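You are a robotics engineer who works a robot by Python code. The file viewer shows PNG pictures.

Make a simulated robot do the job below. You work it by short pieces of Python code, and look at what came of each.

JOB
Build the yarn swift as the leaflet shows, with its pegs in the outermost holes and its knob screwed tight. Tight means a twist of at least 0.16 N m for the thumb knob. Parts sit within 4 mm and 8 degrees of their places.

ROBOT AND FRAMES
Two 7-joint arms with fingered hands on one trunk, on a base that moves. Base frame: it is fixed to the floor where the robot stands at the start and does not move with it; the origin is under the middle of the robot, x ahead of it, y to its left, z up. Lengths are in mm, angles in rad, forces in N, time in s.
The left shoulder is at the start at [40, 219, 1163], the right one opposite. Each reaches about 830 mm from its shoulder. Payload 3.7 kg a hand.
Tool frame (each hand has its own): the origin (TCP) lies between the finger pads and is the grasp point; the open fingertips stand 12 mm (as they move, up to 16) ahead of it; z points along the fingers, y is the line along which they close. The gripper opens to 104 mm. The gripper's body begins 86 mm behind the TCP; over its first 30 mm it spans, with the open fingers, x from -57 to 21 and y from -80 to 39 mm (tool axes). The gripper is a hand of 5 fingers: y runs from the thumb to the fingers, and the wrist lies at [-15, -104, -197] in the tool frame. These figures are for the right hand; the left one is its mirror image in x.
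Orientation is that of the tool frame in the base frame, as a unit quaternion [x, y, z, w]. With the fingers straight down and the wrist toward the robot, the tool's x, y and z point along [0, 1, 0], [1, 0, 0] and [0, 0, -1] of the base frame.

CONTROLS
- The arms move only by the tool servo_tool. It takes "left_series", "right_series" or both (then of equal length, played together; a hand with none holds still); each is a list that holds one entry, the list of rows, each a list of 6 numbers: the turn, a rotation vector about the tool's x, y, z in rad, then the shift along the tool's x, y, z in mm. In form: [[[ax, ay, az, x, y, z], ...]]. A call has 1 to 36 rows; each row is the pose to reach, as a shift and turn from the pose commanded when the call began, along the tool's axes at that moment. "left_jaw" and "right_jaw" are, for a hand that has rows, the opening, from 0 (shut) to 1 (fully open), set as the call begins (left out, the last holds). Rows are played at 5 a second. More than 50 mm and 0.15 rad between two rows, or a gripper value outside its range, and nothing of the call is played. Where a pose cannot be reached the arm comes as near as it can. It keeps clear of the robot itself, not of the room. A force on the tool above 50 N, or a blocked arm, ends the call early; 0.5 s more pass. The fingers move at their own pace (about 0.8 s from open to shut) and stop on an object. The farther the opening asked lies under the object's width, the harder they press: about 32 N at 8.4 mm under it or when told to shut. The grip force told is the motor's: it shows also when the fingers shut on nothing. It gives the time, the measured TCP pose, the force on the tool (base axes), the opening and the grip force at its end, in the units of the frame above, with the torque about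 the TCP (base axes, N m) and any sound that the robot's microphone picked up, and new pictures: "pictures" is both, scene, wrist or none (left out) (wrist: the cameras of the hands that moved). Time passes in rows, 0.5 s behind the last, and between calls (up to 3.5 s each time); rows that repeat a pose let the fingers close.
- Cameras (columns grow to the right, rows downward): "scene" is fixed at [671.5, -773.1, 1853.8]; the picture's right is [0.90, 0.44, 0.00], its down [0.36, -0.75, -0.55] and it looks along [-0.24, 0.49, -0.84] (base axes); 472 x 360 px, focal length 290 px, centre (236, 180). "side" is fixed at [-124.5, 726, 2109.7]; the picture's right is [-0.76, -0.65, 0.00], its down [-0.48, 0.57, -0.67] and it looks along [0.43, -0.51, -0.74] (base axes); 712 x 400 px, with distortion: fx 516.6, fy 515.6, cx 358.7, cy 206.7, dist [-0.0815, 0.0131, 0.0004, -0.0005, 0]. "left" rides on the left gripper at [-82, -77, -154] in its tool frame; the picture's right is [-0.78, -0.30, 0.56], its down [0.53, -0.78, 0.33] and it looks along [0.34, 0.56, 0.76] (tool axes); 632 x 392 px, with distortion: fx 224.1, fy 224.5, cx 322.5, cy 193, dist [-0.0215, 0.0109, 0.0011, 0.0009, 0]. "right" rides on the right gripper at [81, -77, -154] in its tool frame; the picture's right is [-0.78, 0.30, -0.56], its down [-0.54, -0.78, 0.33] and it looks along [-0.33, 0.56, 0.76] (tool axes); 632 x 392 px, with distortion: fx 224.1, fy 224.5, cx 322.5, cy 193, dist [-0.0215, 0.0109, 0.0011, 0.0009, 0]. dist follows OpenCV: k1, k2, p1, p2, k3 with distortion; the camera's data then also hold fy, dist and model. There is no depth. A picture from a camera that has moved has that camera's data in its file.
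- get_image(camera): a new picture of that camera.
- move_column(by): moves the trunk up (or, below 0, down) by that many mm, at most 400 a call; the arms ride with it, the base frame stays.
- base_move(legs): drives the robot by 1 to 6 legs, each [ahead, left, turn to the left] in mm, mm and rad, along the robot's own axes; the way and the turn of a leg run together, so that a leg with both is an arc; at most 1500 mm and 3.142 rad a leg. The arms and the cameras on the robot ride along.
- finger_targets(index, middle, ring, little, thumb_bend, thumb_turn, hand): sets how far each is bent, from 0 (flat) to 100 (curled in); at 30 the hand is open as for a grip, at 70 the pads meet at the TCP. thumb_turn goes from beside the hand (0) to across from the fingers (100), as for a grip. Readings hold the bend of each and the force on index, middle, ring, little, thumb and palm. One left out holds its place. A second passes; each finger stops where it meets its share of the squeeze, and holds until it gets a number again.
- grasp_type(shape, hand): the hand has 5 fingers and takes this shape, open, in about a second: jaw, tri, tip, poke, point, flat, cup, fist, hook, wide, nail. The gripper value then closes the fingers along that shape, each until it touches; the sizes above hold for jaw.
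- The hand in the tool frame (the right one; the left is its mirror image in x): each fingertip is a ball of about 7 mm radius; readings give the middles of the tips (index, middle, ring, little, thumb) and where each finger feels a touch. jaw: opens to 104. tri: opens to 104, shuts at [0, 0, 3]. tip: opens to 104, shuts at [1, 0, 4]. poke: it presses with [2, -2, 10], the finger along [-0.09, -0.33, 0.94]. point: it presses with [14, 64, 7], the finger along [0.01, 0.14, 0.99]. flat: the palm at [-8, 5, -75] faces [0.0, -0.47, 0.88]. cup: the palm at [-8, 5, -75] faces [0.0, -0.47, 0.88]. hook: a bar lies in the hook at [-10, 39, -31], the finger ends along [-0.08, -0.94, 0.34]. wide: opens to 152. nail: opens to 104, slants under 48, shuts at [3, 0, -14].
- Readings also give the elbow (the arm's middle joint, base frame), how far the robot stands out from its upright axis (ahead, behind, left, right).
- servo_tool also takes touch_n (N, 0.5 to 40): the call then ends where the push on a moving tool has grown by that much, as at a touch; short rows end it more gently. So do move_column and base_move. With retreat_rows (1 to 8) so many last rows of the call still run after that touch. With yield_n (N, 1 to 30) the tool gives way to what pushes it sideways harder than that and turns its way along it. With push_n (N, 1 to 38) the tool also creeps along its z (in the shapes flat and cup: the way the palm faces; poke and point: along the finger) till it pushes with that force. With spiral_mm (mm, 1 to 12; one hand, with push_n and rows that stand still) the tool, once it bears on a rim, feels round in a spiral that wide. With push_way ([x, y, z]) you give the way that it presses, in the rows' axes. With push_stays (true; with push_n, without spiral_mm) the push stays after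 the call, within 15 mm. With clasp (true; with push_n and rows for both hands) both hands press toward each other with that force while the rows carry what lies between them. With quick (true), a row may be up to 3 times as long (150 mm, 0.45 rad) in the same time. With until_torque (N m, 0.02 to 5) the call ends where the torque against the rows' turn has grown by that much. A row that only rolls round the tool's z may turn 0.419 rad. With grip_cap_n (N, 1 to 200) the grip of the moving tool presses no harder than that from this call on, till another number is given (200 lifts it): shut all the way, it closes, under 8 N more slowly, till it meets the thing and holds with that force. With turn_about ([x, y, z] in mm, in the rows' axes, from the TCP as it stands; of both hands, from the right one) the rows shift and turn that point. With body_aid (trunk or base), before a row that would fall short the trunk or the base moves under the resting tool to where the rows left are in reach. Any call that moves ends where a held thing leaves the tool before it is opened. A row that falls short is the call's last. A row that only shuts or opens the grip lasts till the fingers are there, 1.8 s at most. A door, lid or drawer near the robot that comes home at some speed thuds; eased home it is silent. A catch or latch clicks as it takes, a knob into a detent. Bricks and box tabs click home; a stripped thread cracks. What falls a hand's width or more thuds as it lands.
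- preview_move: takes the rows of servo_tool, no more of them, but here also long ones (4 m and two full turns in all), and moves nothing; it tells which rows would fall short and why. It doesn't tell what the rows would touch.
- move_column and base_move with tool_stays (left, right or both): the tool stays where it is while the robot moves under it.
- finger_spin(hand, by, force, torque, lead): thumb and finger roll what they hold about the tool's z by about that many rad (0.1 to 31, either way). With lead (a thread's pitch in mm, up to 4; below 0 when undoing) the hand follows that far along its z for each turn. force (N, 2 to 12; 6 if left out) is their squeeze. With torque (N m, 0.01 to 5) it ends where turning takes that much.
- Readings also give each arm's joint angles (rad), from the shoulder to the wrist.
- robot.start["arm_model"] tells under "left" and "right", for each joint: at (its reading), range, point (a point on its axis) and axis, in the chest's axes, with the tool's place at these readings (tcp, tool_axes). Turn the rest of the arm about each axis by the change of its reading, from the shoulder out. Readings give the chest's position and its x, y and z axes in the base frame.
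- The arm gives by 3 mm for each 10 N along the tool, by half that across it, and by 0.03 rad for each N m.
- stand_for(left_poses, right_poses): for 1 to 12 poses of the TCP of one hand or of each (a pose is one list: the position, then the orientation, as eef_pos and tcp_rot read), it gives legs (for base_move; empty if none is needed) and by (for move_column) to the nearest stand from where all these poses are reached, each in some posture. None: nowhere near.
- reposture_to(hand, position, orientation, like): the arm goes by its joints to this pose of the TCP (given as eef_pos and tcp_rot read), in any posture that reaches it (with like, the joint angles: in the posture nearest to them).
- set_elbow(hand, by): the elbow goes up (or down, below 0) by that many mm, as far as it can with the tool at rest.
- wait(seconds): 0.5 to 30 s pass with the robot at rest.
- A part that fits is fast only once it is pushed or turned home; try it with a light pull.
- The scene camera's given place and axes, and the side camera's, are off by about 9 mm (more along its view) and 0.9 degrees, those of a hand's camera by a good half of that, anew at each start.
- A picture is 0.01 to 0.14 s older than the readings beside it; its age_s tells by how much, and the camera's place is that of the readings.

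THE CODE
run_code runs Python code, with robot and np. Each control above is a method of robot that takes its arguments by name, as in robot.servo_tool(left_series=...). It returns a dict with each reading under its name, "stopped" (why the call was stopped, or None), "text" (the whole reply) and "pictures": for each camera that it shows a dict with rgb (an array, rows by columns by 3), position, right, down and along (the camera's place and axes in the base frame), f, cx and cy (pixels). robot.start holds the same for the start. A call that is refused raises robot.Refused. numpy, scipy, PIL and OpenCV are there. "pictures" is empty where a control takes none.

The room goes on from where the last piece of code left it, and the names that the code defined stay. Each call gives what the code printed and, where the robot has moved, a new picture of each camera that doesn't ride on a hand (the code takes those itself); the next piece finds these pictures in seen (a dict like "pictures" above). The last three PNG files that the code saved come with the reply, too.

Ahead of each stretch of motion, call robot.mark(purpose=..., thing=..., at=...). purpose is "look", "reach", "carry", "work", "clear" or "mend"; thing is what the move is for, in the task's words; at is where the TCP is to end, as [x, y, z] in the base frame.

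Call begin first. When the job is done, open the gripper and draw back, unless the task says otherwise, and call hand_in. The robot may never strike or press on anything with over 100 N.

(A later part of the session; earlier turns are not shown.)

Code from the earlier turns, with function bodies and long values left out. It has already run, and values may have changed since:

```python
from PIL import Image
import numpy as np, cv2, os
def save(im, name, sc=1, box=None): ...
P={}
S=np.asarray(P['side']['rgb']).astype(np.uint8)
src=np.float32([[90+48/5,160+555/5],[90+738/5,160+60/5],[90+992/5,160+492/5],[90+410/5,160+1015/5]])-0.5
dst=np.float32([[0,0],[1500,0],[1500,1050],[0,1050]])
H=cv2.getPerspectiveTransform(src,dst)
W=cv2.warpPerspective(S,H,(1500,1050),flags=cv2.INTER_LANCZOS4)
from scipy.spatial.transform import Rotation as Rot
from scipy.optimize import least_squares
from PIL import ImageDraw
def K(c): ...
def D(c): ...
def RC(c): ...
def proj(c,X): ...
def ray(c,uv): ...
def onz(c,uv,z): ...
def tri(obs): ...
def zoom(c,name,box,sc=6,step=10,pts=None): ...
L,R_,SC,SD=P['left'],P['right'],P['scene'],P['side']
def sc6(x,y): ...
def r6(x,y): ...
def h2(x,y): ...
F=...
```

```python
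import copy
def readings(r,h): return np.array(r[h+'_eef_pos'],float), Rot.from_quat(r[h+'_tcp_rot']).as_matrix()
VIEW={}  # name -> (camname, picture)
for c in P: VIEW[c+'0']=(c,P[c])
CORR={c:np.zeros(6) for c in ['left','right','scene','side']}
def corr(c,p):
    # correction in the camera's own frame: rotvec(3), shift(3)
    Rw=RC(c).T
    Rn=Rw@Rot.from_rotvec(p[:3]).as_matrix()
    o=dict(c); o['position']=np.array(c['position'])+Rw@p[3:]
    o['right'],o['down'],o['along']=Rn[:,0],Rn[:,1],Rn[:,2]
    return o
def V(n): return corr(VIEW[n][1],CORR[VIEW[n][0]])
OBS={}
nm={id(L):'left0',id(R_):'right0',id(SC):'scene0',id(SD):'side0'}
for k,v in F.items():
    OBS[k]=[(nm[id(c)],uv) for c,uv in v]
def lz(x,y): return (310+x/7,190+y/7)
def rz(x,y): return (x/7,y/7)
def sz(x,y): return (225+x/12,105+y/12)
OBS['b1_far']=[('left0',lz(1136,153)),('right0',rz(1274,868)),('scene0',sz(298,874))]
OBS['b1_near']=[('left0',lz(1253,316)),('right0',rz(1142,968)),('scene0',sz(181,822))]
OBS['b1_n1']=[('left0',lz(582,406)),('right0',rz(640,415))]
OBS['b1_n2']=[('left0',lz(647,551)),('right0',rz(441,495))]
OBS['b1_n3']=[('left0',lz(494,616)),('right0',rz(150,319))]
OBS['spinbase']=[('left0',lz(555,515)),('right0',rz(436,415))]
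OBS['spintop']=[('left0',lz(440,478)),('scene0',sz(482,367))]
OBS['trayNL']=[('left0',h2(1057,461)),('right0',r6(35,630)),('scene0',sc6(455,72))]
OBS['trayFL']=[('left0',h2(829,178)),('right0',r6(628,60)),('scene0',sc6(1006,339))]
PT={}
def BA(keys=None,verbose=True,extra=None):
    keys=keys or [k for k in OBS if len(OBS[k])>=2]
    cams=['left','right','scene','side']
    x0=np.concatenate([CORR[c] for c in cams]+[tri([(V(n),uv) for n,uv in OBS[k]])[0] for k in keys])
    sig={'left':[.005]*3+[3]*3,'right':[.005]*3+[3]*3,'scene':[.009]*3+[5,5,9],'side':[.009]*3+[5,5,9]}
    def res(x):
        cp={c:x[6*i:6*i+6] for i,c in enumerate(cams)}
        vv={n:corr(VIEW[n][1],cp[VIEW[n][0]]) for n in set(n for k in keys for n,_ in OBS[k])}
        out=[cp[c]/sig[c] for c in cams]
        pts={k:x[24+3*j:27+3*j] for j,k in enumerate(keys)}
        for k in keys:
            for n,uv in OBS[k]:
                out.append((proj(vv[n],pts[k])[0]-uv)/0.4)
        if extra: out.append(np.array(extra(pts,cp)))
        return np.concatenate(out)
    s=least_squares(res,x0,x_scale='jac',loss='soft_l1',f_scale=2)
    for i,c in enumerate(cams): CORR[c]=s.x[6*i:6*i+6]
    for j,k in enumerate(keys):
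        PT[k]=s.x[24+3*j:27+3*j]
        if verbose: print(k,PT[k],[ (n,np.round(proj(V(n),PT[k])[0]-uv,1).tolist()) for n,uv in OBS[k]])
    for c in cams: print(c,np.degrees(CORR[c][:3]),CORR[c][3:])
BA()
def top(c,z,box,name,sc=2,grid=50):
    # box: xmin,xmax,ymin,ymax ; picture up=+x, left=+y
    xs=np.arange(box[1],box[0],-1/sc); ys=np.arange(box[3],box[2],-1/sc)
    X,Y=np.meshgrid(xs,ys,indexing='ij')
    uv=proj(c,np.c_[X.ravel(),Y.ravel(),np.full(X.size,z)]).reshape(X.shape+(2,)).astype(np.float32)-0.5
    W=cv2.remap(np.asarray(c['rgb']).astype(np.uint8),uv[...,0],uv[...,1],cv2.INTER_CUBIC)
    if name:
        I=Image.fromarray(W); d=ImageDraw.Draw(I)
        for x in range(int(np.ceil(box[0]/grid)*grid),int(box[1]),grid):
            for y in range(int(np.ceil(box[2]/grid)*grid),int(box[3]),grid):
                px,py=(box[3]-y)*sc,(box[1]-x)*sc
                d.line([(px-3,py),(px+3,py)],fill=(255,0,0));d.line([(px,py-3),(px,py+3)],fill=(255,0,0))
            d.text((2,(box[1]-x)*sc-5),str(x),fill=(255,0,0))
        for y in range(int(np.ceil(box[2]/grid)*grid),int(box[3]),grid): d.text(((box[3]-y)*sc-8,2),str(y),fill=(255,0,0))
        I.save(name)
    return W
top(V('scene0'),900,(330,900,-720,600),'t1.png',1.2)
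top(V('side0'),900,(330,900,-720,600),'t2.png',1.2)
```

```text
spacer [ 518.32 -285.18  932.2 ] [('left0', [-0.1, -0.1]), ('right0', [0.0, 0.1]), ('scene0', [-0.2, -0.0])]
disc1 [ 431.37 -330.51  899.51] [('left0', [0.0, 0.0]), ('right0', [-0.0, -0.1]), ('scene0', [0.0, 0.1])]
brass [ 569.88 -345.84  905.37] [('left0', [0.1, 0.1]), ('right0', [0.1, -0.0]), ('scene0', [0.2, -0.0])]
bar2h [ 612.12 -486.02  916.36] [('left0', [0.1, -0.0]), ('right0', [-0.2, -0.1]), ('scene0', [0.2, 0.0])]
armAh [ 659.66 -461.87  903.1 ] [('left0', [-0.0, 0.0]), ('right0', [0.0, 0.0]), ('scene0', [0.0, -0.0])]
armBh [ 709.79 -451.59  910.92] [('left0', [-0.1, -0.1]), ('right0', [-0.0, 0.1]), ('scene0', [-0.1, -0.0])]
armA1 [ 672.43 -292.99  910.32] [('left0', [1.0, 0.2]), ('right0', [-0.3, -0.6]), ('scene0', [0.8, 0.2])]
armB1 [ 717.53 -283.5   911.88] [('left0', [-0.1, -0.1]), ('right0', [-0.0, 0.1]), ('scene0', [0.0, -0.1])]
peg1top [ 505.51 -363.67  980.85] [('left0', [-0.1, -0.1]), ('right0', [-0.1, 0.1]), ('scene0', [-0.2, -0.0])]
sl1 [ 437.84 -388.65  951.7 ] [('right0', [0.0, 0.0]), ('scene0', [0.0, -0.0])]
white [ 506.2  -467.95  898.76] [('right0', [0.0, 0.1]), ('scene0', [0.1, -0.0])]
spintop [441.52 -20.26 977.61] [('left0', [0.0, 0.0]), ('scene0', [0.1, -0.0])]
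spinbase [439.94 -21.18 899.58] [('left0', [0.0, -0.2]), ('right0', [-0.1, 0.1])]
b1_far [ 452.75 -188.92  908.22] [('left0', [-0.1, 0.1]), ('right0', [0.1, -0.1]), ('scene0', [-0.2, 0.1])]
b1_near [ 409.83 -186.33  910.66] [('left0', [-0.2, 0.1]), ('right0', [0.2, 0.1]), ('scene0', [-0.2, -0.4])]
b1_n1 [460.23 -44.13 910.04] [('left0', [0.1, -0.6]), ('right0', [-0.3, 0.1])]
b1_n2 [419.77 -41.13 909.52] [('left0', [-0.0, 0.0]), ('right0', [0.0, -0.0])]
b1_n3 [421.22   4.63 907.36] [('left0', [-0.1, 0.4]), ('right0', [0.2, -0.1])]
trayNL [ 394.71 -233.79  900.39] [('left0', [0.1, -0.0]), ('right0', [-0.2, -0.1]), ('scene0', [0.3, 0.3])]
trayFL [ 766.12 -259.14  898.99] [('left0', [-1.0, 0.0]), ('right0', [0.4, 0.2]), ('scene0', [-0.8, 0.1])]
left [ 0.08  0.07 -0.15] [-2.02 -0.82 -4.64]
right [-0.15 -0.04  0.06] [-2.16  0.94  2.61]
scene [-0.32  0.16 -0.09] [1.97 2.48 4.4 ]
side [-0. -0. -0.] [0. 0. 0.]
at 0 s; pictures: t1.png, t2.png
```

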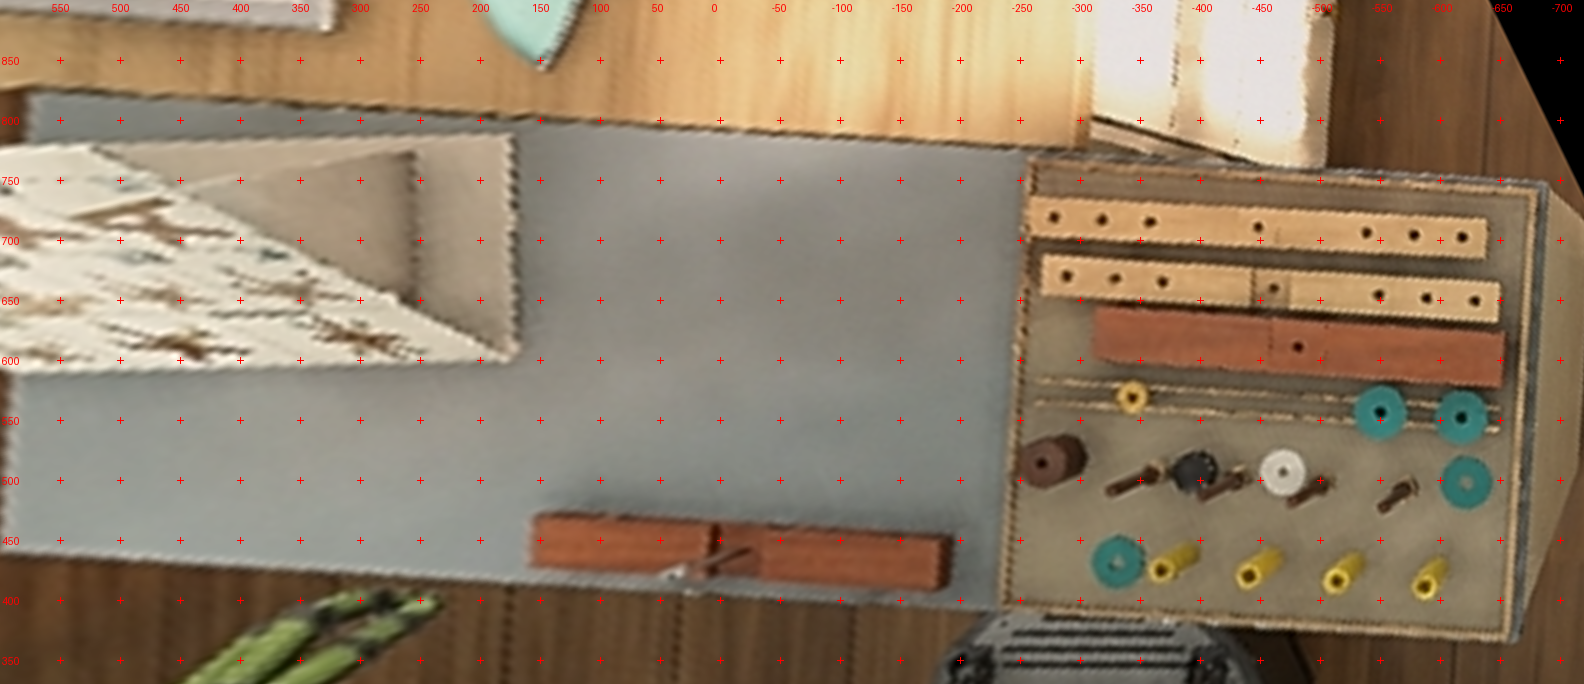

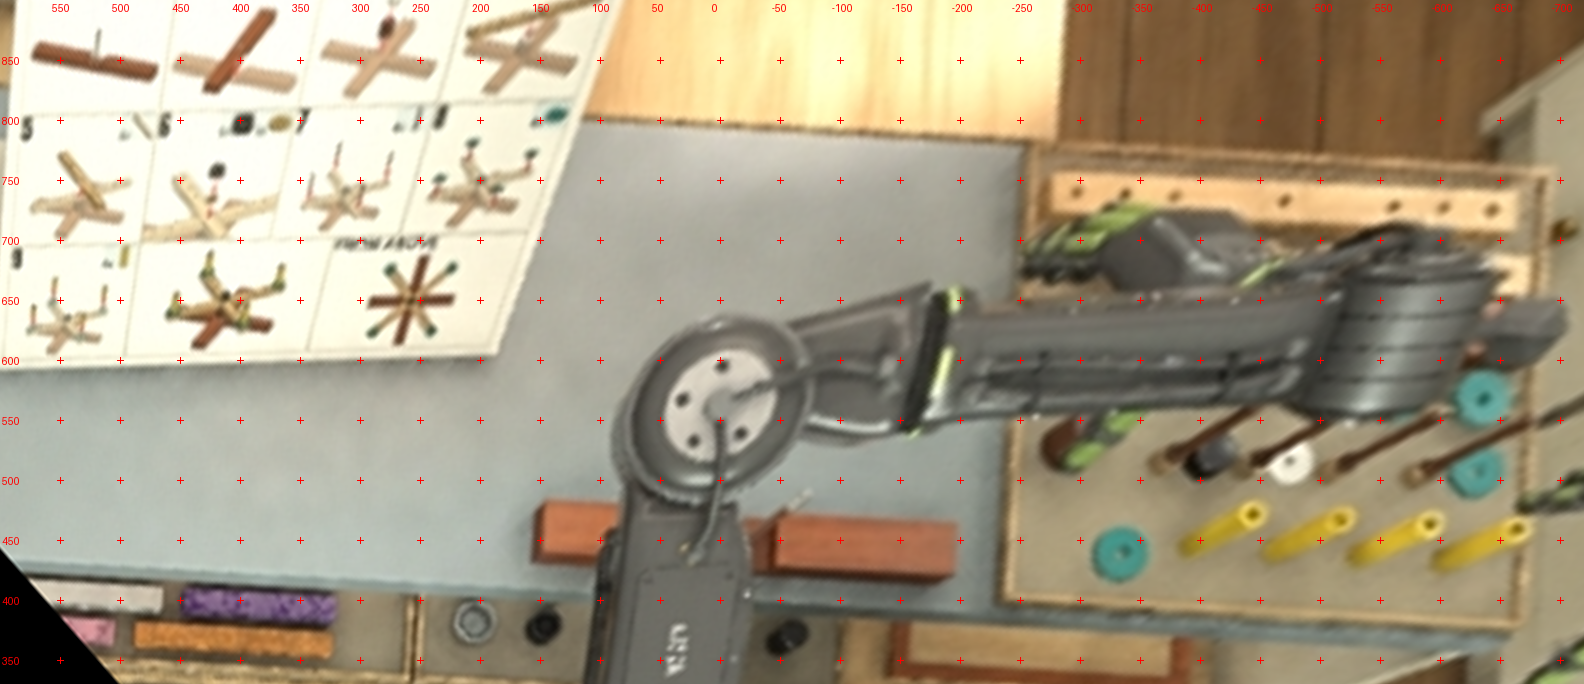

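```python
top(V('scene0'),912,(380,780,-680,-230),'t1.png',3)
top(V('left0'),912,(540,780,-560,-230),'t2.png',4)
# robot base and cabinet
save(L,'l.png',4,(330,200,632,392))
for z in (150,200,250,300):
    print(z,onz(V('left0'),h2(960,643),z),onz(V('right0'),h2(235,580),z),onz(V('right0'),h2(190,510),z), onz(V('scene0'),sc6(440,40),z))
print('cab', onz(V('right0'),h2(495,572),0), onz(V('right0'),h2(200,385),0),onz(V('right0'),h2(0,300),0))
print(tri([(V('left0'),h2(1078,713)),(V('right0'),h2(183,600))]))
```

```text
150 [254.89 -55.59 150.  ] [ 172.33 -188.44  150.  ] [246.68 -57.88 150.  ] [136.11 225.13 150.  ]
200 [258.69 -58.94 200.  ] [ 174.49 -193.86  200.  ] [245.58 -69.02 200.  ] [151.92 195.78 200.  ]
250 [262.48 -62.3  250.  ] [ 176.65 -199.28  250.  ] [244.49 -80.15 250.  ] [167.73 166.44 250.  ]
300 [266.28 -65.65 300.  ] [ 178.81 -204.7   300.  ] [243.4  -91.28 300.  ] [183.53 137.09 300.  ]
cab [ 374.98 -661.39    0.  ] [473.24 128.76   0.  ] [460.14 455.44   0.  ]
(array([ 130.43, -157.03,  236.13]), [array([-0. ,  0.2]), array([ 0.3, -0.1])])
at 0 s; pictures: t1.png, t2.png, l.png
```

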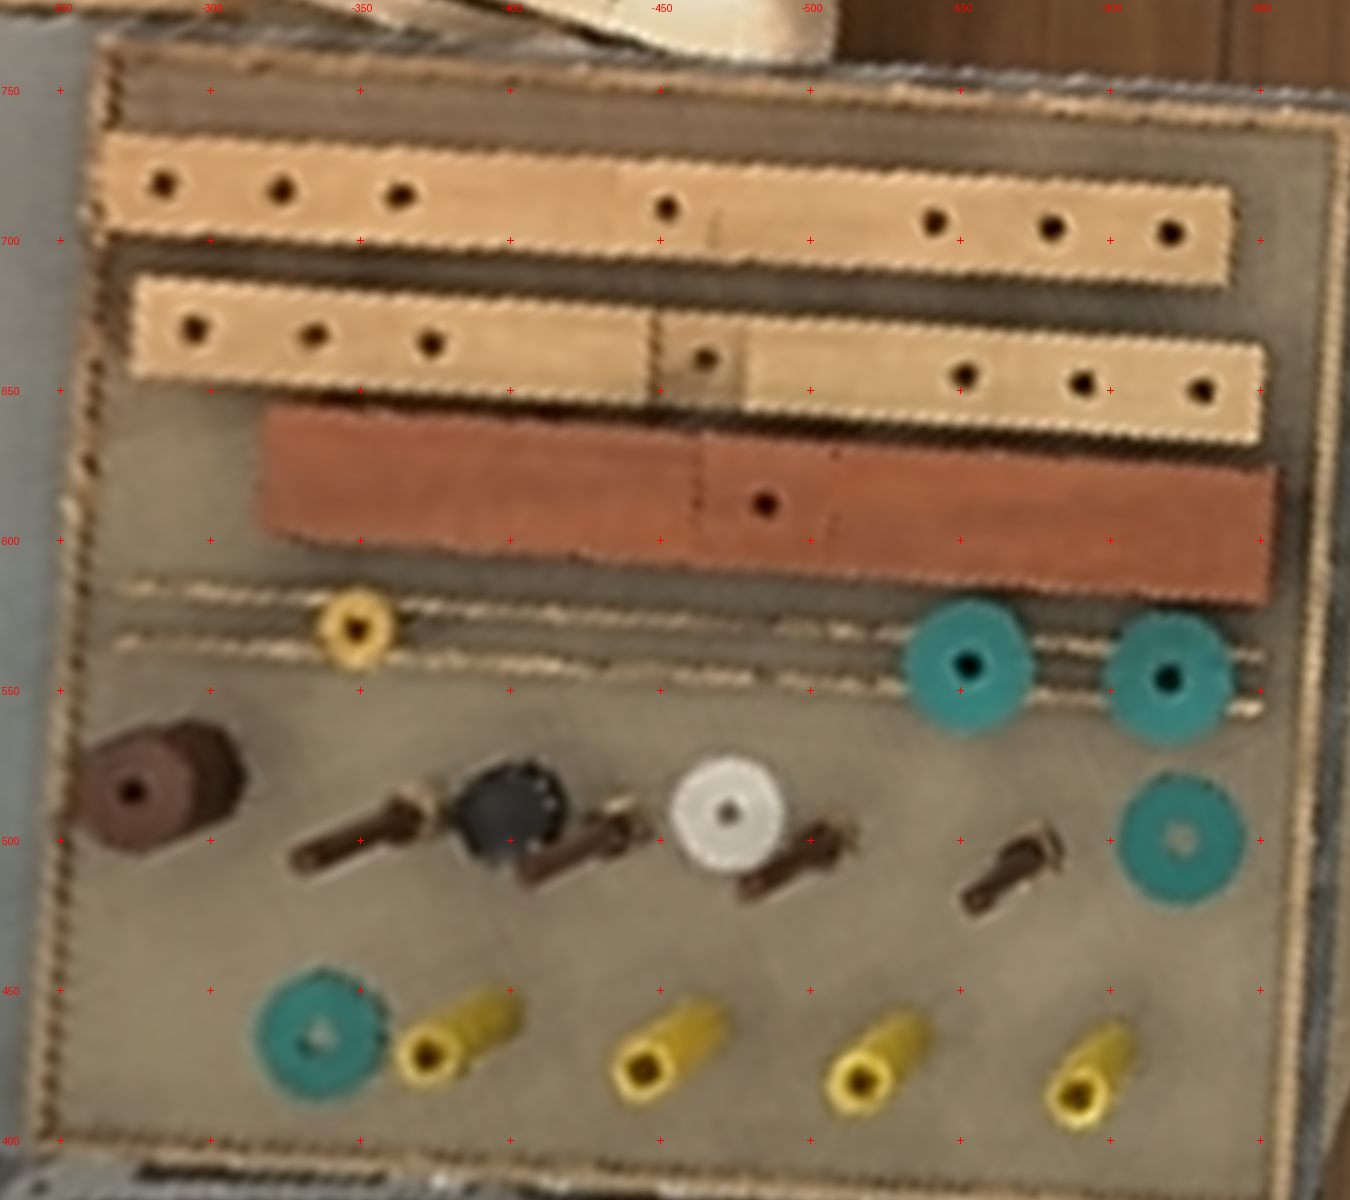

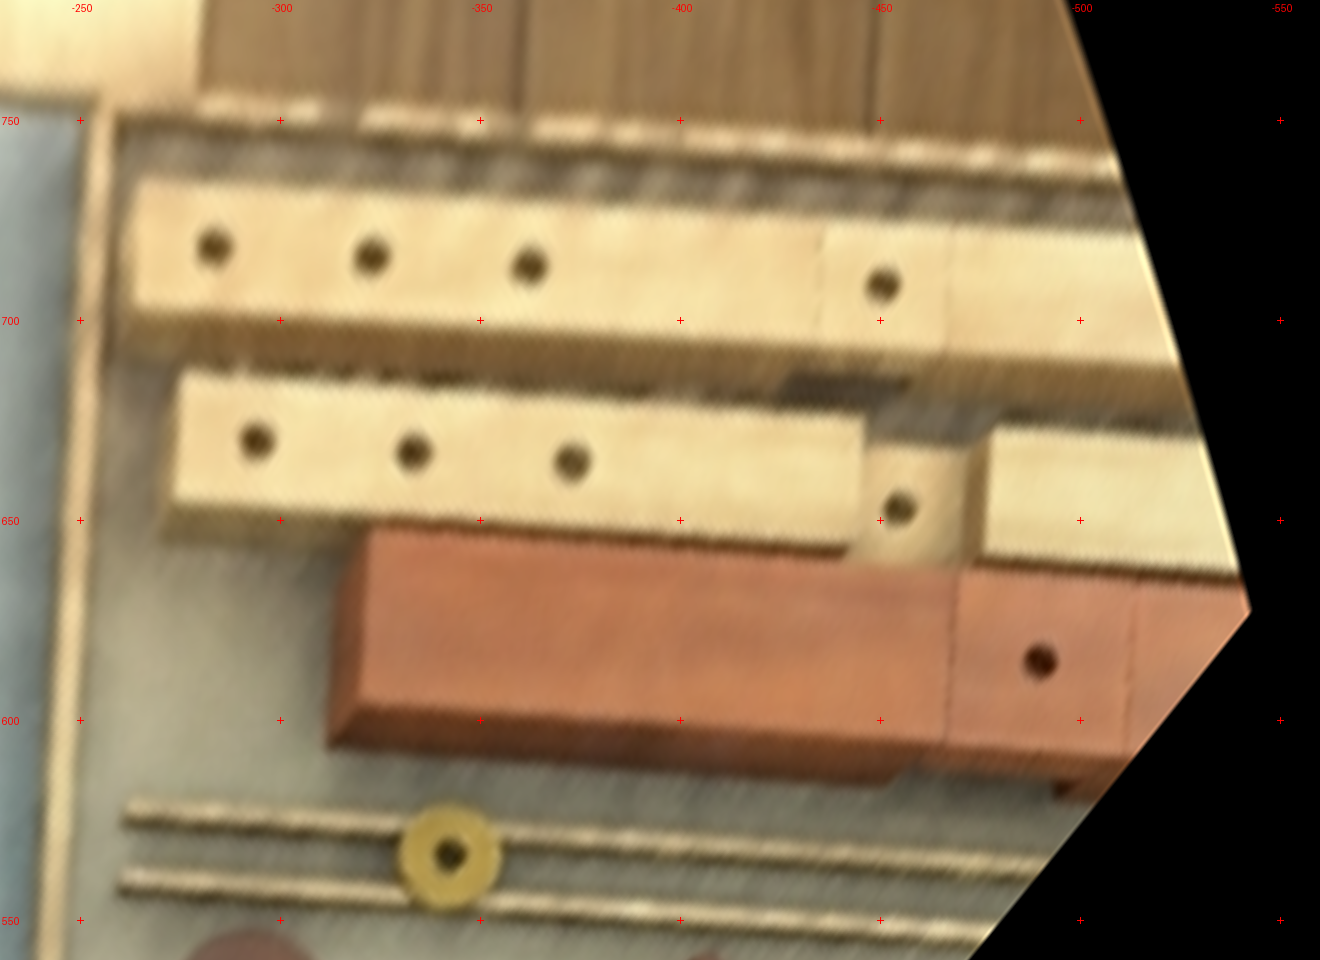

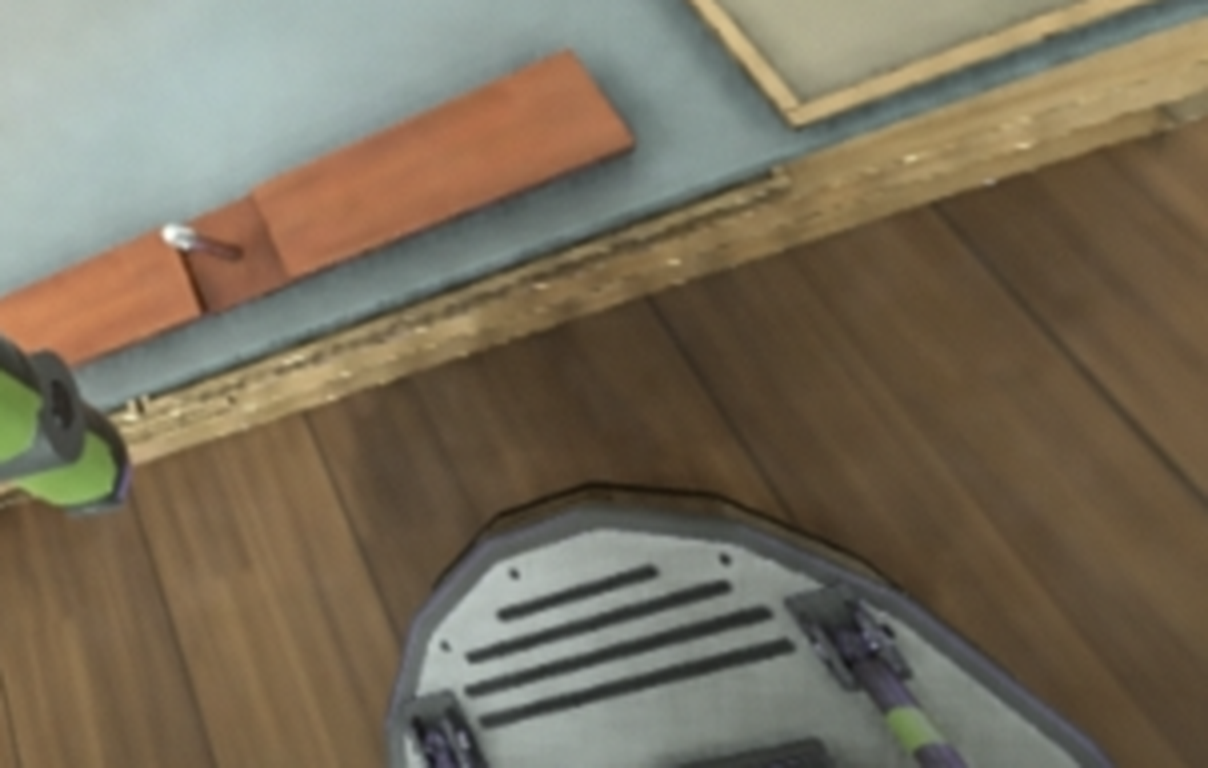

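```python
R0=np.array([[0,1,0],[1,0,0],[0,0,-1.]])
def RY(deg): return Rot.from_euler('z',deg,degrees=True).as_matrix()@R0
def Q(R): return Rot.from_matrix(R).as_quat().tolist()
def ps(p,deg): return [float(v) for v in p]+Q(RY(deg))
T0=-3.7
rp=[ps((610,-524,912),T0),ps((708,-485,908),T0),ps((618,-57,908),86),ps((618,-57,1010),86),ps((704,56,1060),41),ps((470,72,1060),41),ps((690,-182,1060),0),ps((455,-166,1070),10),ps((420,-595,940),0),ps((432,-330,900),0),ps((607,-83,950),-49),ps((555,-619,905),0)]
lp=[ps((447,80,903),T0),ps((587,50,903),T0)]
r=robot.stand_for(left_poses=lp,right_poses=rp); print(r['text'])
r=robot.stand_for(right_poses=rp); print(r['text'])
print(robot.start['text'][:300])
```

```text
legs: [[75.0, 0.0, 0.0], [0.0, 0.0, 0.524]]
by: -200.0
legs: [[75.0, 0.0, 0.0], [0.0, 0.0, 0.524]]
by: -200.0
clock: 0.0
left_eef_pos: [422.9, -52.1, 1180.0]
left_tcp_rot: [0.708, 0.707, -0.001, 0.0]
left_contact_force: [0.3, -0.7, 0.2]
left_moment: [0.02, 0.0, 0.01]
left_width: 103.6
left_finger_force: 0.0
left_shape: jaw
left_bend: [30.0, 30.0, 30.0, 30.0, 30.0, 97.0]
left_finger forces: [0.1, 0.0, 0.0, 0
at 0 s; pictures: scene, side
```

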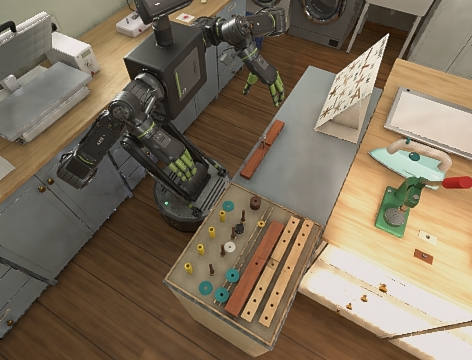

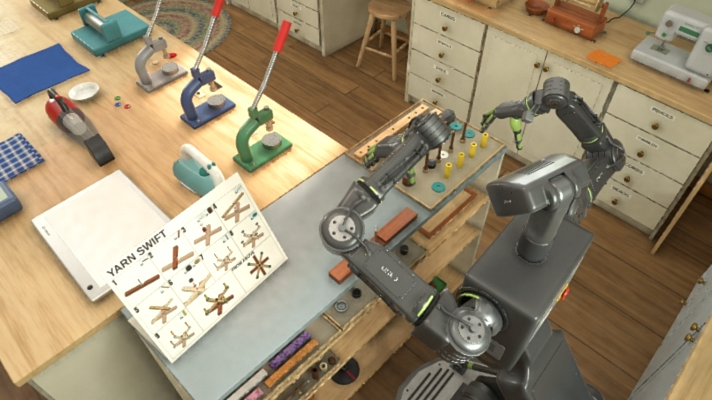

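```python
AM=robot.start['arm_model']
def fk(h,q):
    m=AM[h]; Rr=np.eye(3); t=np.zeros(3); pts=[]
    for i in range(7):
        a=np.array(m['axis'][i]);a/=np.linalg.norm(a); p=np.array(m['point'][i])
        pts.append(Rr@p+t)
        Ri=Rot.from_rotvec(a*(q[i]-m['at'][i])).as_matrix()
        t=Rr@(p-Ri@p)+t; Rr=Rr@Ri
    return Rr@np.array(m['tcp'])+t, Rr@np.array(m['tool_axes']).T, np.array(pts)
def ik(h,p,R,chest,q0=None,tries=8,yaw=0):
    Rc=Rot.from_euler('z',yaw).as_matrix()
    p=Rc.T@(np.array(p)-chest); R=Rc.T@R
    lo,hi=np.array(AM[h]['range']).T; mid=(lo+hi)/2
    def f(q):
        a,b,_=fk(h,q)
        mar=np.minimum(q-lo,hi-q)
        return np.r_[(a-p),200*Rot.from_matrix(b.T@R).as_rotvec(),3*np.maximum(0.5-mar,0)]
    best=None; rng=np.random.default_rng(0)
    for t in range(tries):
        s0=np.array(q0 if (q0 is not None) else AM[h]['at']) if t==0 else lo+(hi-lo)*rng.uniform(.15,.85,7)
        s=least_squares(f,np.clip(s0,lo+1e-3,hi-1e-3),bounds=(lo,hi),max_nfev=60)
        if best is None or s.cost<best.cost-1e-3: best=s
    q=best.x
    return q,np.linalg.norm(f(q)[:6]),np.min(np.minimum(q-lo,hi-q)),Rc@fk(h,q)[2][3]+chest
for ch in ([90,-2,1162],[90,-2,1062]):
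    print(ch)
    for h,pp in (('right',rp),('left',lp)):
        for p in pp:
            q,e,m,el=ik(h,p[:3],Rot.from_quat(p[3:]).as_matrix(),np.array(ch),tries=3)
            print(h,p[:3],q,round(e,1),round(m,2),el.round())
```

```text
[90, -2, 1162]
right [610.0, -524.0, 912.0] [ 0.58  1.17 -0.36  1.4   1.16 -1.1   0.05] 0.0 0.9 [ 216. -508. 1065.]
right [708.0, -485.0, 908.0] [ 1.71  0.1   2.07  1.03 -1.31 -0.93 -1.28] 0.0 0.5 [ 441. -266. 1198.]
right [618.0, -57.0, 908.0] [ 1.74  0.46 -2.07  1.34 -0.71  0.78  2.09] 0.0 0.5 [ 418. -344. 1204.]
right [618.0, -57.0, 1010.0] [ 1.95  0.47 -2.07  1.35 -0.62  0.93  2.16] 0.0 0.5 [ 403. -345. 1262.]
right [704.0, 56.0, 1060.0] [ 1.97  0.09 -2.    1.03  2.02 -0.82  0.15] 0.0 0.49 [ 425. -228. 1278.]
right [470.0, 72.0, 1060.0] [ 2.41  0.2  -2.07  2.03  1.59 -0.65  1.18] 0.0 0.49 [ 345. -263. 1391.]
right [690.0, -182.0, 1060.0] [ 2.07  0.63 -2.02  1.54  1.46 -1.03  0.96] 0.0 0.54 [ 367. -391. 1283.]
right [455.0, -166.0, 1070.0] [ 1.85  1.04 -1.41  2.43  1.37 -1.51  1.24] 0.0 0.08 [ 298. -482. 1216.]
right [420.0, -595.0, 940.0] [-0.31  0.95  0.93  1.69  1.22 -1.51 -0.37] 0.0 0.5 [  88. -487.  998.]
right [432.0, -330.0, 900.0] [-0.41  1.1   0.34  2.45  0.82 -1.31  0.66] 0.0 0.06 [  91. -504. 1029.]
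right [607.0, -83.0, 950.0] [ 0.67 -0.4  -0.28  1.63  2.3   2.01 -2.35] 1.2 0.0 [324. -90. 948.]
right [555.0, -619.0, 905.0] [ 0.34  1.22 -0.04  1.18  1.38 -1.12 -0.39] 0.0 0.89 [ 184. -516. 1066.]
left [447.0, 80.0, 903.0] [ 1.65  0.58 -1.93  2.42  0.75 -1.5   1.9 ] 0.0 0.09 [ 404.  378. 1178.]
left [587.0, 50.0, 903.0] [ 1.44  0.51 -1.62  1.89  0.79 -1.37  1.42] 0.0 0.62 [ 413.  356. 1123.]
[90, -2, 1062]
right [610.0, -524.0, 912.0] [-0.62  1.95  0.41  1.4   1.87 -0.75  0.08] 0.0 0.53 [ 215. -511. 1154.]
right [708.0, -485.0, 908.0] [ 1.92  0.09  2.07  1.04 -1.55 -0.99 -1.15] 0.0 0.49 [ 427. -265. 1163.]
right [618.0, -57.0, 908.0] [ 1.95  0.47 -2.07  1.35 -0.62  0.92  2.16] 0.0 0.5 [ 403. -345. 1161.]
right [618.0, -57.0, 1010.0] [ 2.07  0.44 -1.96  1.24 -0.6   1.14  2.23] 0.0 0.6 [ 391. -338. 1197.]
right [704.0, 56.0, 1060.0] [ 2.22 -0.07 -2.34  0.81 -0.49  0.92  3.  ] 0.1 0.0 [ 388. -181. 1243.]
right [470.0, 72.0, 1060.0] [ 1.87  0.27 -1.21  1.87 -1.69  1.51 -2.2 ] 0.0 0.5 [ 424. -284. 1160.]
right [690.0, -182.0, 1060.0] [ 2.27  0.55 -2.07  1.38  1.72 -1.12  0.78] 0.0 0.5 [ 349. -370. 1235.]
right [455.0, -166.0, 1070.0] [-0.66  2.17  1.37  2.23  1.74 -1.4   1.1 ] 0.0 0.28 [ 252. -469. 1215.]
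right [420.0, -595.0, 940.0] [-0.63  1.22  1.22  1.67  1.47 -1.51 -0.23] 0.0 0.5 [  80. -523.  986.]
right [432.0, -330.0, 900.0] [-0.48  1.37  0.73  2.48  1.2  -1.4   0.77] 0.0 0.04 [ 118. -532. 1011.]
right [607.0, -83.0, 950.0] [-1.15  2.57  1.35  1.88  1.34 -1.57  2.09] 64.0 0.0 [ 383. -375. 1172.]
right [555.0, -619.0, 905.0] [ 0.71  1.37 -0.34  1.2   1.48 -1.25 -0.32] 0.0 0.76 [ 188. -528. 1023.]
left [447.0, 80.0, 903.0] [ 1.95  0.62 -1.77  2.44  1.15 -1.48  1.81] 0.0 0.07 [ 381.  387. 1159.]
left [587.0, 50.0, 903.0] [ 1.6   0.51 -1.48  1.91  1.   -1.51  1.33] 0.0 0.5 [ 416.  356. 1072.]
at 0 s; pictures: none, as the robot has not moved
```

```python
r=robot.get_image(camera='right'); print(r['text']); print(r.keys()); print({k:v for k,v in r['pictures']['right'].items() if k!='rgb'})
ST=dict(robot.start); LOG=[]
def upd(r):
    for k,v in r.items():
        if k not in('pictures','text'): ST[k]=v
    LOG.append({k:v for k,v in r.items() if k!='pictures'})
    return r
def cur(h): return np.array(ST[h+'_eef_pos'],float), Rot.from_quat(ST[h+'_tcp_rot']).as_matrix()
def yawtilt(R):
    rv=Rot.from_matrix(R@R0.T); z=rv.as_euler('ZYX',degrees=True); return z
def show(r,hs=('right',),fing=False):
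    print('t',r.get('clock'),'stopped',r.get('stopped'))
    for h in hs:
        p,R=cur(h)
        print(h,p,'ypr',yawtilt(R),'F',ST[h+'_contact_force'],'M',ST[h+'_moment'],'w',ST[h+'_width'],'grip',ST[h+'_finger_force'],'elb',ST[h+'_elbow'],'q',ST[h+'_joint angles'])
        if fing: print('  tips',ST[h+'_fingertips'],'ff',ST[h+'_finger forces'],'bend',ST[h+'_bend'])
    for l in r['text'].split('\n'):
        k=l.split(':')[0]
        if k not in r and not l.startswith('at '): print('  >',l)
    known=set(robot.start.keys())
    for k in r:
        if k not in known: print('  >>',k,r[k])
def dense(p0,Rs0,wps,blend=40):
    # wps: list of (pos,R); corners rounded; returns dense positions and rotations
    ps_=[np.array(p0,float)]+[np.array(w[0],float) for w in wps]
    rs=[Rs0]+[w[1] for w in wps]
    rv=[Rot.from_matrix(R@Rs0.T).as_rotvec()*250 for R in rs]
    X=np.c_[np.array(ps_),np.array(rv)]
    out=[X[0]]
    for i in range(1,len(X)-1):
        la=np.linalg.norm(X[i]-X[i-1]); lb=np.linalg.norm(X[i+1]-X[i])
        bl=wps[i-1][2] if len(wps[i-1])>2 else blend
        a=X[i]+(X[i-1]-X[i])*min(bl/max(la,1e-6),.5); b=X[i]+(X[i+1]-X[i])*min(bl/max(lb,1e-6),.5)
        for t in np.linspace(0,1,15): out.append((1-t)**2*a+2*t*(1-t)*X[i]+t*t*b)
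    out.append(X[-1]); return np.array(out)
def nrows(X,v):
    Ls=np.linalg.norm(np.diff(X,axis=0),axis=1).sum()
    return int(max(2,np.ceil(Ls/v+min(3,np.sqrt(Ls/v)*1.6))))
def mkrows(h,wps,v=34,n=None,blend=40,hold=0,ease=True):
    p0,Ra=cur(h); X=dense(p0,Ra,wps,blend)
    s=np.r_[0,np.cumsum(np.linalg.norm(np.diff(X,axis=0),axis=1))]
    n=n or nrows(X,v)
    w=np.minimum(np.minimum(np.arange(n)+.7,np.arange(n)[::-1]+.5)/3,1) if ease else np.ones(n)
    u=np.cumsum(w)/w.sum()*s[-1]
    rows=[]
    for t in u:
        x=np.array([np.interp(t,s,X[:,j]) for j in range(6)])
        rows.append([float(a) for a in np.r_[Ra.T@x[3:]/250,Ra.T@(x[:3]-p0)]])
    return rows+[rows[-1]]*hold
def go(h,wps,v=34,jaw=None,n=None,blend=40,hold=0,ease=True,**kw):
    rows=mkrows(h,wps,v,n,blend,hold,ease); a={h+'_series':[rows]}
    if jaw is not None: a[h+'_jaw']=float(jaw)
    return upd(robot.servo_tool(**a,**kw))
def go2(wl,wr,v=34,lj=None,rj=None,hold=0,**kw):
    n=max(len(mkrows('left',wl,v)),len(mkrows('right',wr,v)))
    a={'left_series':[mkrows('left',wl,n=n,hold=hold)],'right_series':[mkrows('right',wr,n=n,hold=hold)]}
    if lj is not None:a['left_jaw']=float(lj)
    if rj is not None:a['right_jaw']=float(rj)
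    return upd(robot.servo_tool(**a,**kw))
def prev(h,wps,v=34,**kw):
    t=robot.preview_move(**{h+'_series':[mkrows(h,wps,v,**kw)]})['text']; print(t); return t
def snap(cam,name):
    r=robot.get_image(camera=cam); c=r['pictures'][cam]
    if cam in('left','right'):
        c['tcp']=cur(cam); c['tips']=np.array(ST[cam+'_fingertips'])
    VIEW[name]=(cam,c); return V(name)
def mark(p,t,at): robot.mark(purpose=p,thing=t,at=[float(round(a,1)) for a in at])
rp=[ps((610,-524,912),T0),ps((708,-485,908),T0),ps((603,-78,908),41),ps((613,-52,950),86),ps((746,-61,1060),20),ps((410,-39,1060),60),ps((589,118,1060),60),ps((567,-218,1070),20),ps((420,-595,940),0),ps((432,-330,900),0),ps((578,-50,990),0),ps((555,-619,905),0)]
lp=[ps((447,99,903),T0),ps((668,29,903),-48.7)]
for h,pp in (('right',rp),('left',lp)):
    for p in pp:
        q,e,m,el=ik(h,p[:3],Rot.from_quat(p[3:]).as_matrix(),np.array([72,-2,1162]),tries=1)
        print(h,p[:3],q,round(e,1),round(m,2),el.round())
```

```text
taken
dict_keys(['stopped', 'text', 'taken', 'pictures'])
{'position': array([ 221.6, -312.7, 1296.5]), 'right': array([ 0.3 , -0.78,  0.56]), 'down': array([-0.78, -0.53, -0.33]), 'along': array([ 0.56, -0.33, -0.76]), 'f': 224.1, 'cx': 322.5, 'cy': 193.0, 'fy': 224.5, 'dist': array([-0.02,  0.01,  0.  ,  0.  ,  0.  ]), 'model': 'radial', 'age_s': 0.09}
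right [610.0, -524.0, 912.0] [ 0.66  1.1  -0.38  1.32  1.12 -1.14  0.01] 0.0 0.87 [ 218. -498. 1055.]
right [708.0, -485.0, 908.0] [-1.15  2.47  0.21  0.99  2.86 -0.37 -0.39] 8.4 0.0 [ 347. -414. 1248.]
right [603.0, -78.0, 908.0] [-1.15  2.57  0.81  1.79  1.36 -0.37  0.68] 22.2 0.0 [ 366. -379. 1262.]
right [613.0, -52.0, 950.0] [-1.15  2.57  0.9   1.59  2.57 -0.58 -1.09] 47.7 0.0 [ 366. -378. 1264.]
right [746.0, -61.0, 1060.0] [-1.15  2.57  1.15  1.47  1.52 -0.65  0.68] 73.0 0.0 [ 366. -376. 1269.]
right [410.0, -39.0, 1060.0] [-0.8   2.44  1.1   2.29  1.75 -0.68  0.51] 0.0 0.13 [ 298. -411. 1334.]
right [589.0, 118.0, 1060.0] [-1.15  2.57  1.26  1.86  1.64 -0.48  0.34] 110.4 0.0 [ 366. -375. 1271.]
right [567.0, -218.0, 1070.0] [-0.74  2.22  0.85  1.93  1.66 -0.84  0.6 ] 0.0 0.34 [ 257. -462. 1306.]
right [420.0, -595.0, 940.0] [-0.22  0.97  0.85  1.66  1.19 -1.51 -0.36] 0.0 0.5 [  87. -489.  998.]
right [432.0, -330.0, 900.0] [-0.36  1.25  0.24  2.4   0.83 -1.21  0.77] 0.0 0.11 [  95. -521. 1067.]
right [578.0, -50.0, 990.0] [-1.15  2.57  1.16  1.98  1.14 -1.06  1.56] 32.5 0.0 [ 366. -376. 1269.]
right [555.0, -619.0, 905.0] [ 0.51  1.21 -0.22  1.11  1.39 -1.1  -0.4 ] 0.0 0.91 [ 184. -514. 1072.]
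left [447.0, 99.0, 903.0] [ 1.53  0.7  -1.8   2.4   0.72 -1.5   1.72] 0.0 0.12 [ 365.  410. 1147.]
left [668.0, 29.0, 903.0] [ 1.3   0.39 -1.33  1.28  1.3  -0.99 -0.01] 0.0 0.8 [ 402.  323. 1088.]
at 0 s; pictures: none, as the robot has not moved
```

```python
mark('reach','base bar with spindle',(493,-52,1180))
r=upd(robot.base_move(legs=[[70,0,0]])); print(r['text'])
for h in('left','right'):
    snap(h,h+'1')
    for n in (h+'0',h+'1'):
        c=VIEW[n][1]; p,R=cur(h) if n[-1]=='1' else readings(robot.start,h)
        print(n,R.T@(c['position']-p), (RC(c)@R).round(4).tolist())
save(V('left1'),'l.png',2); save(V('right1'),'r.png',2)
```

```text
clock: 1.6
left_eef_pos: [494.7, -51.2, 1179.0]
left_tcp_rot: [0.707, 0.708, -0.002, -0.003]
left_contact_force: [0.3, -0.1, 0.7]
left_moment: [0.0, 0.01, -0.02]
left_width: 103.5
left_finger_force: 0.1
left_shape: jaw
left_bend: [30.0, 30.0, 30.0, 30.0, 30.0, 97.0]
left_finger forces: [0.0, 0.0, 0.0, 0.1, 0.0, 0.0]
left_fingertips: [[-6.0, 57.8, 2.6], [11.4, 58.6, 4.0], [28.6, 60.1, 0.4], [43.3, 57.2, -19.3], [0.1, -59.1, 1.8]]
left_joint angles: [1.909, 0.12, -1.208, 1.696, 1.293, -1.918, 1.471]
left_elbow: [410.3, 237.3, 1275.6]
right_eef_pos: [366.9, -393.0, 1140.2]
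right_tcp_rot: [0.707, 0.707, -0.001, -0.002]
right_contact_force: [-0.6, 0.4, -0.1]
right_moment: [-0.01, -0.01, 0.0]
right_width: 103.5
right_finger_force: 0.1
right_shape: jaw
right_bend: [30.0, 30.0, 30.0, 30.0, 30.0, 97.0]
right_finger forces: [0.0, 0.0, 0.0, 0.0, 0.0, 0.0]
right_fingertips: [[5.3, 57.7, 3.2], [-11.3, 58.5, 3.6], [-28.6, 59.3, -0.4], [-43.3, 56.8, -18.2], [-0.2, -58.8, 1.7]]
right_joint angles: [-0.363, 1.403, 1.265, 2.257, 1.662, -1.822, 0.543]
right_elbow: [103.8, -534.7, 1128.9]
trunk travel left (down, up): [-400.0, 71.0]
robot x, y, heading: [69.4, 2.4, -0.0]
stands out: [501.0, 343.0, 296.0, 604.0]
chest position: [71.8, -4.2, 1161.4]
chest axes: [[1.0, 0.0, -0.0022], [0.0, 1.0, 0.0021], [0.0022, -0.0021, 1.0]]
left0 [ -83.23  -76.5  -154.37] [[-0.7751, -0.2958, 0.5582], [0.535, -0.7775, 0.3307], [0.3363, 0.555, 0.7609]]
left1 [ -82.47  -78.6  -153.67] [[-0.7759, -0.295, 0.5578], [0.5355, -0.7754, 0.3346], [0.3337, 0.5584, 0.7595]]
right0 [  80.48  -74.62 -156.21] [[-0.7775, 0.2963, -0.5547], [-0.5342, -0.7765, 0.3342], [-0.3317, 0.5562, 0.7621]]
right1 [  80.52  -75.96 -154.87] [[-0.7766, 0.2947, -0.5569], [-0.5343, -0.7765, 0.334], [-0.334, 0.5569, 0.7606]]
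at 2 s; pictures: scene, side, l.png, r.png
```

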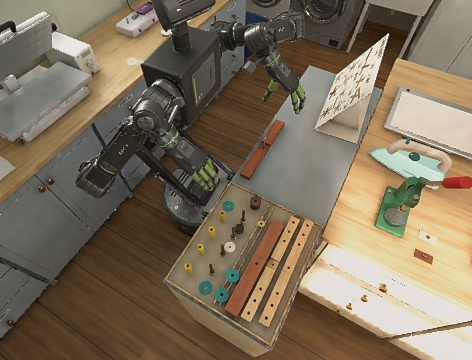

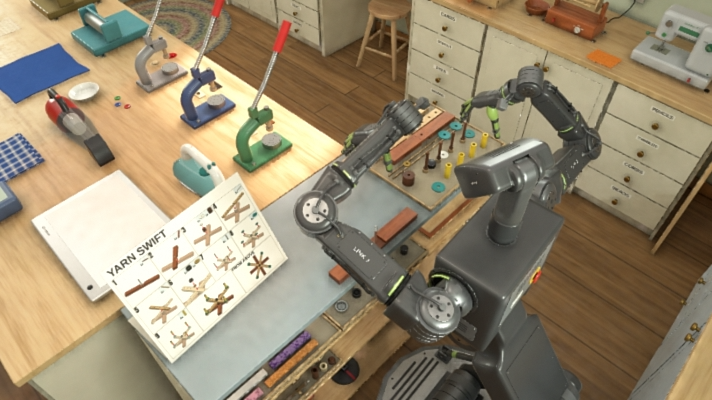

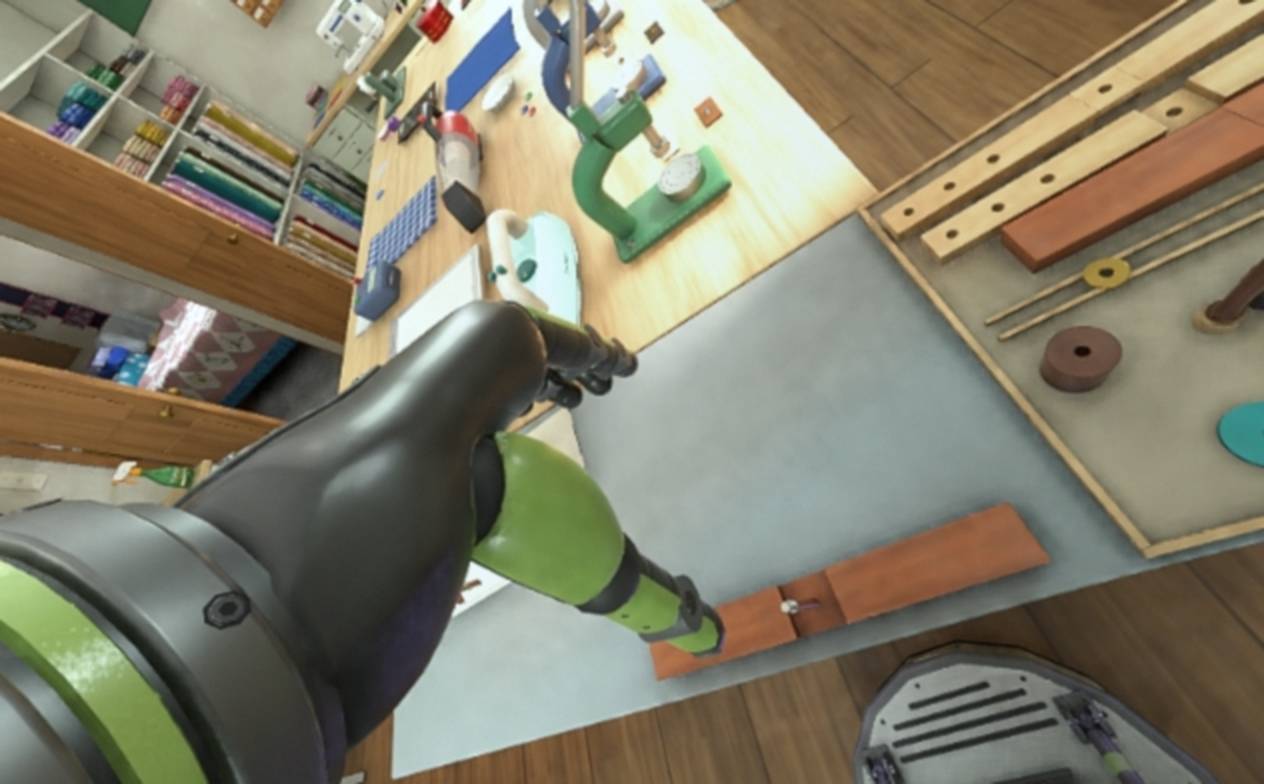

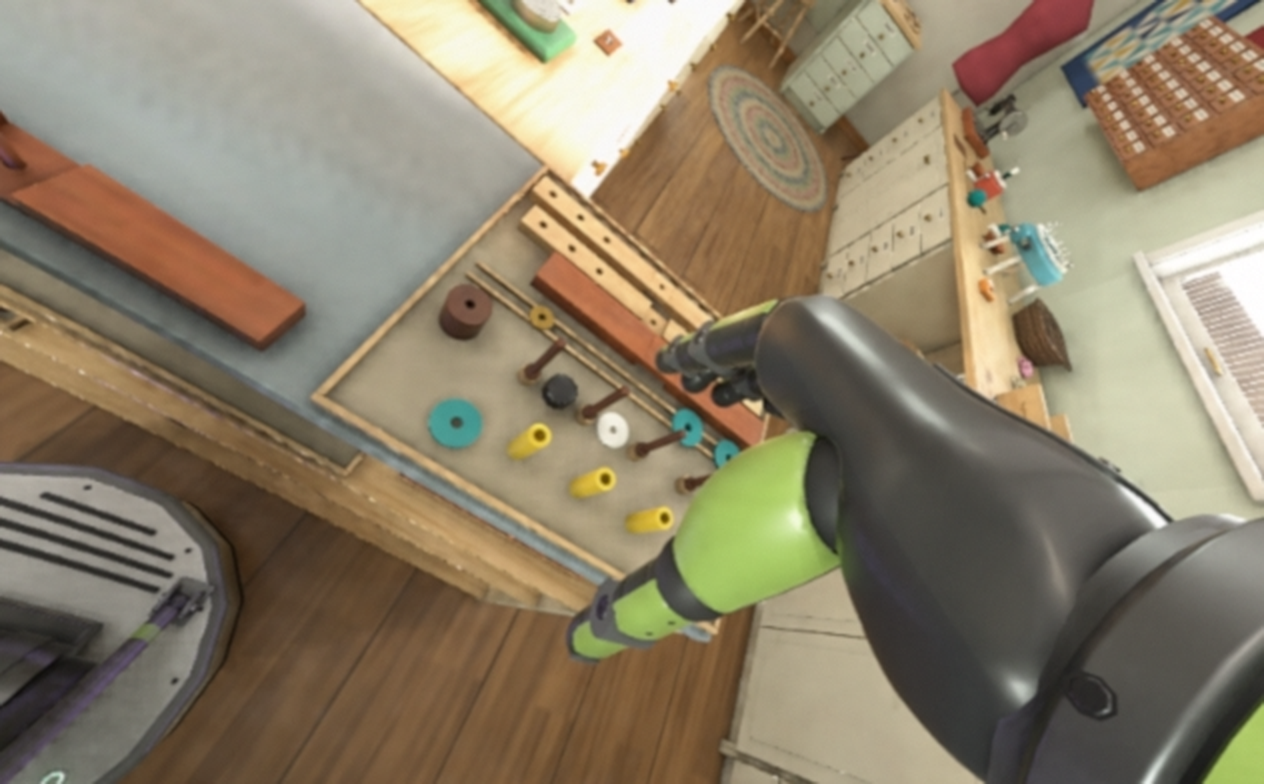

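```python
def ortho(M):
    U,_,Vt=np.linalg.svd(M); return U@Vt
MP={'left':np.array([-82.2,-77.1,-154.]),'right':np.array([80.8,-76.6,-154.4])}
mr=np.array([[-0.7763,0.2955,-0.5569],[-0.5348,-0.7765,0.3334],[-0.3339,0.5566,0.7608]])
MR={'right':ortho(mr),'left':ortho(np.array([[-0.7763,-0.2955,0.5569],[0.5348,-0.7765,0.3334],[0.3339,0.5566,0.7608]]))}
def meas(h): return readings(ST,h)
def frompic(h,c):
    R=ortho(RC(c).T@MR[h]); return np.array(c['position'])-R@MP[h],R
EST={}
def fuse(h,p,R,var=0.5):
    e=EST[h]; k=e['v']/(e['v']+var)
    e['p']=e['p']+k*(p-e['p']); kr=e['vr']/(e['vr']+1)
    e['R']=Rot.from_rotvec(kr*Rot.from_matrix(R@e['R'].T).as_rotvec()).as_matrix()@e['R']
    e['v']*=1-k; e['vr']*=1-kr
for h in('left','right'):
    p,R=meas(h); EST[h]={'p':p,'R':R,'v':0.5,'vr':1.}
    fuse(h,*frompic(h,VIEW[h+'1'][1]))
def cur(h): return EST[h]['p'].copy(),EST[h]['R'].copy()
def after(r,rows,kw):
    for h in rows:
        p0,Ra=cur(h); row=np.array(rows[h][-1]); e=EST[h]
        e['p']=p0+Ra@row[3:]; e['R']=Ra@Rot.from_rotvec(row[:3]).as_matrix()
        d=np.linalg.norm(row[3:]); e['v']+=0.01+min(d/200,1)**2*0.4; e['vr']+=0.03+min(d/200,1)*1
        p,R=meas(h); dev=p-e['p']; dr=Rot.from_matrix(R@e['R'].T).as_rotvec()
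        print(' dev',h,dev,np.degrees(dr))
        if r['stopped'] or 'push_n' in kw or 'yield_n' in kw or np.linalg.norm(dev)>4:
            e['v']=100; e['vr']+=3
            if np.linalg.norm(dr)>0.012: e['vr']=100
        fuse(h,p,R)
    return r
def go(h,wps,v=34,jaw=None,n=None,blend=40,hold=0,ease=True,**kw):
    rows=mkrows(h,wps,v,n,blend,hold,ease); a={h+'_series':[rows]}
    if jaw is not None: a[h+'_jaw']=float(jaw)
    return after(upd(robot.servo_tool(**a,**kw)),{h:rows},kw)
def go2(wl,wr,v=34,lj=None,rj=None,hold=0,**kw):
    n=max(len(mkrows('left',wl,v)),len(mkrows('right',wr,v)))
    rows={'left':mkrows('left',wl,n=n,hold=hold),'right':mkrows('right',wr,n=n,hold=hold)}
    a={h+'_series':[rows[h]] for h in rows}
    if lj is not None:a['left_jaw']=float(lj)
    if rj is not None:a['right_jaw']=float(rj)
    return after(upd(robot.servo_tool(**a,**kw)),rows,kw)
def setpose(c,h,p,R):
    c['raw']=(np.array(c['position']),RC(c))
    c['position']=p+R@MP[h]; M=MR[h]@R.T
    c['right'],c['down'],c['along']=M; c['tcp']=(p,R)
lastraw={}
def snap(cam,name):
    r=robot.get_image(camera=cam); c=dict(r['pictures'][cam])
    if cam in('left','right'):
        if cam not in lastraw or not np.allclose(lastraw[cam],c['position']):
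            pp=frompic(cam,c); print(' picdev',cam,pp[0]-EST[cam]['p']); fuse(cam,*pp)
        lastraw[cam]=np.array(c['position'])
        setpose(c,cam,*cur(cam)); c['tips']=np.array(ST[cam+'_fingertips'])
    VIEW[name]=(cam,c); return V(name)
for h in('left','right'):
    setpose(VIEW[h+'1'][1],h,*cur(h))
    c=VIEW[h+'0'][1]; a=frompic(h,c); b=readings(robot.start,h)
    setpose(c,h,(a[0]+b[0])/2,ortho(a[1]+b[1]))
wl=[((448.2,98.7,962),RY(T0))]
wr=[((595,-518,1050),RY(T0)),((609.4,-526,965),RY(T0))]
prev('left',wl); prev('right',wr)
```

```text
every row is in reach
left fingertips at the last pose, as now bent (base frame): [[505.0, 89.0, 961.0], [507.0, 106.0, 960.0], [509.0, 123.0, 964.0], [507.0, 138.0, 983.0], [388.0, 102.0, 962.0]]
every row is in reach
right fingertips at the last pose, as now bent (base frame): [[666.0, -523.0, 964.0], [666.0, -540.0, 963.0], [665.0, -557.0, 967.0], [662.0, -571.0, 986.0], [549.0, -521.0, 965.0]]
at 2 s; pictures: scene, side
```

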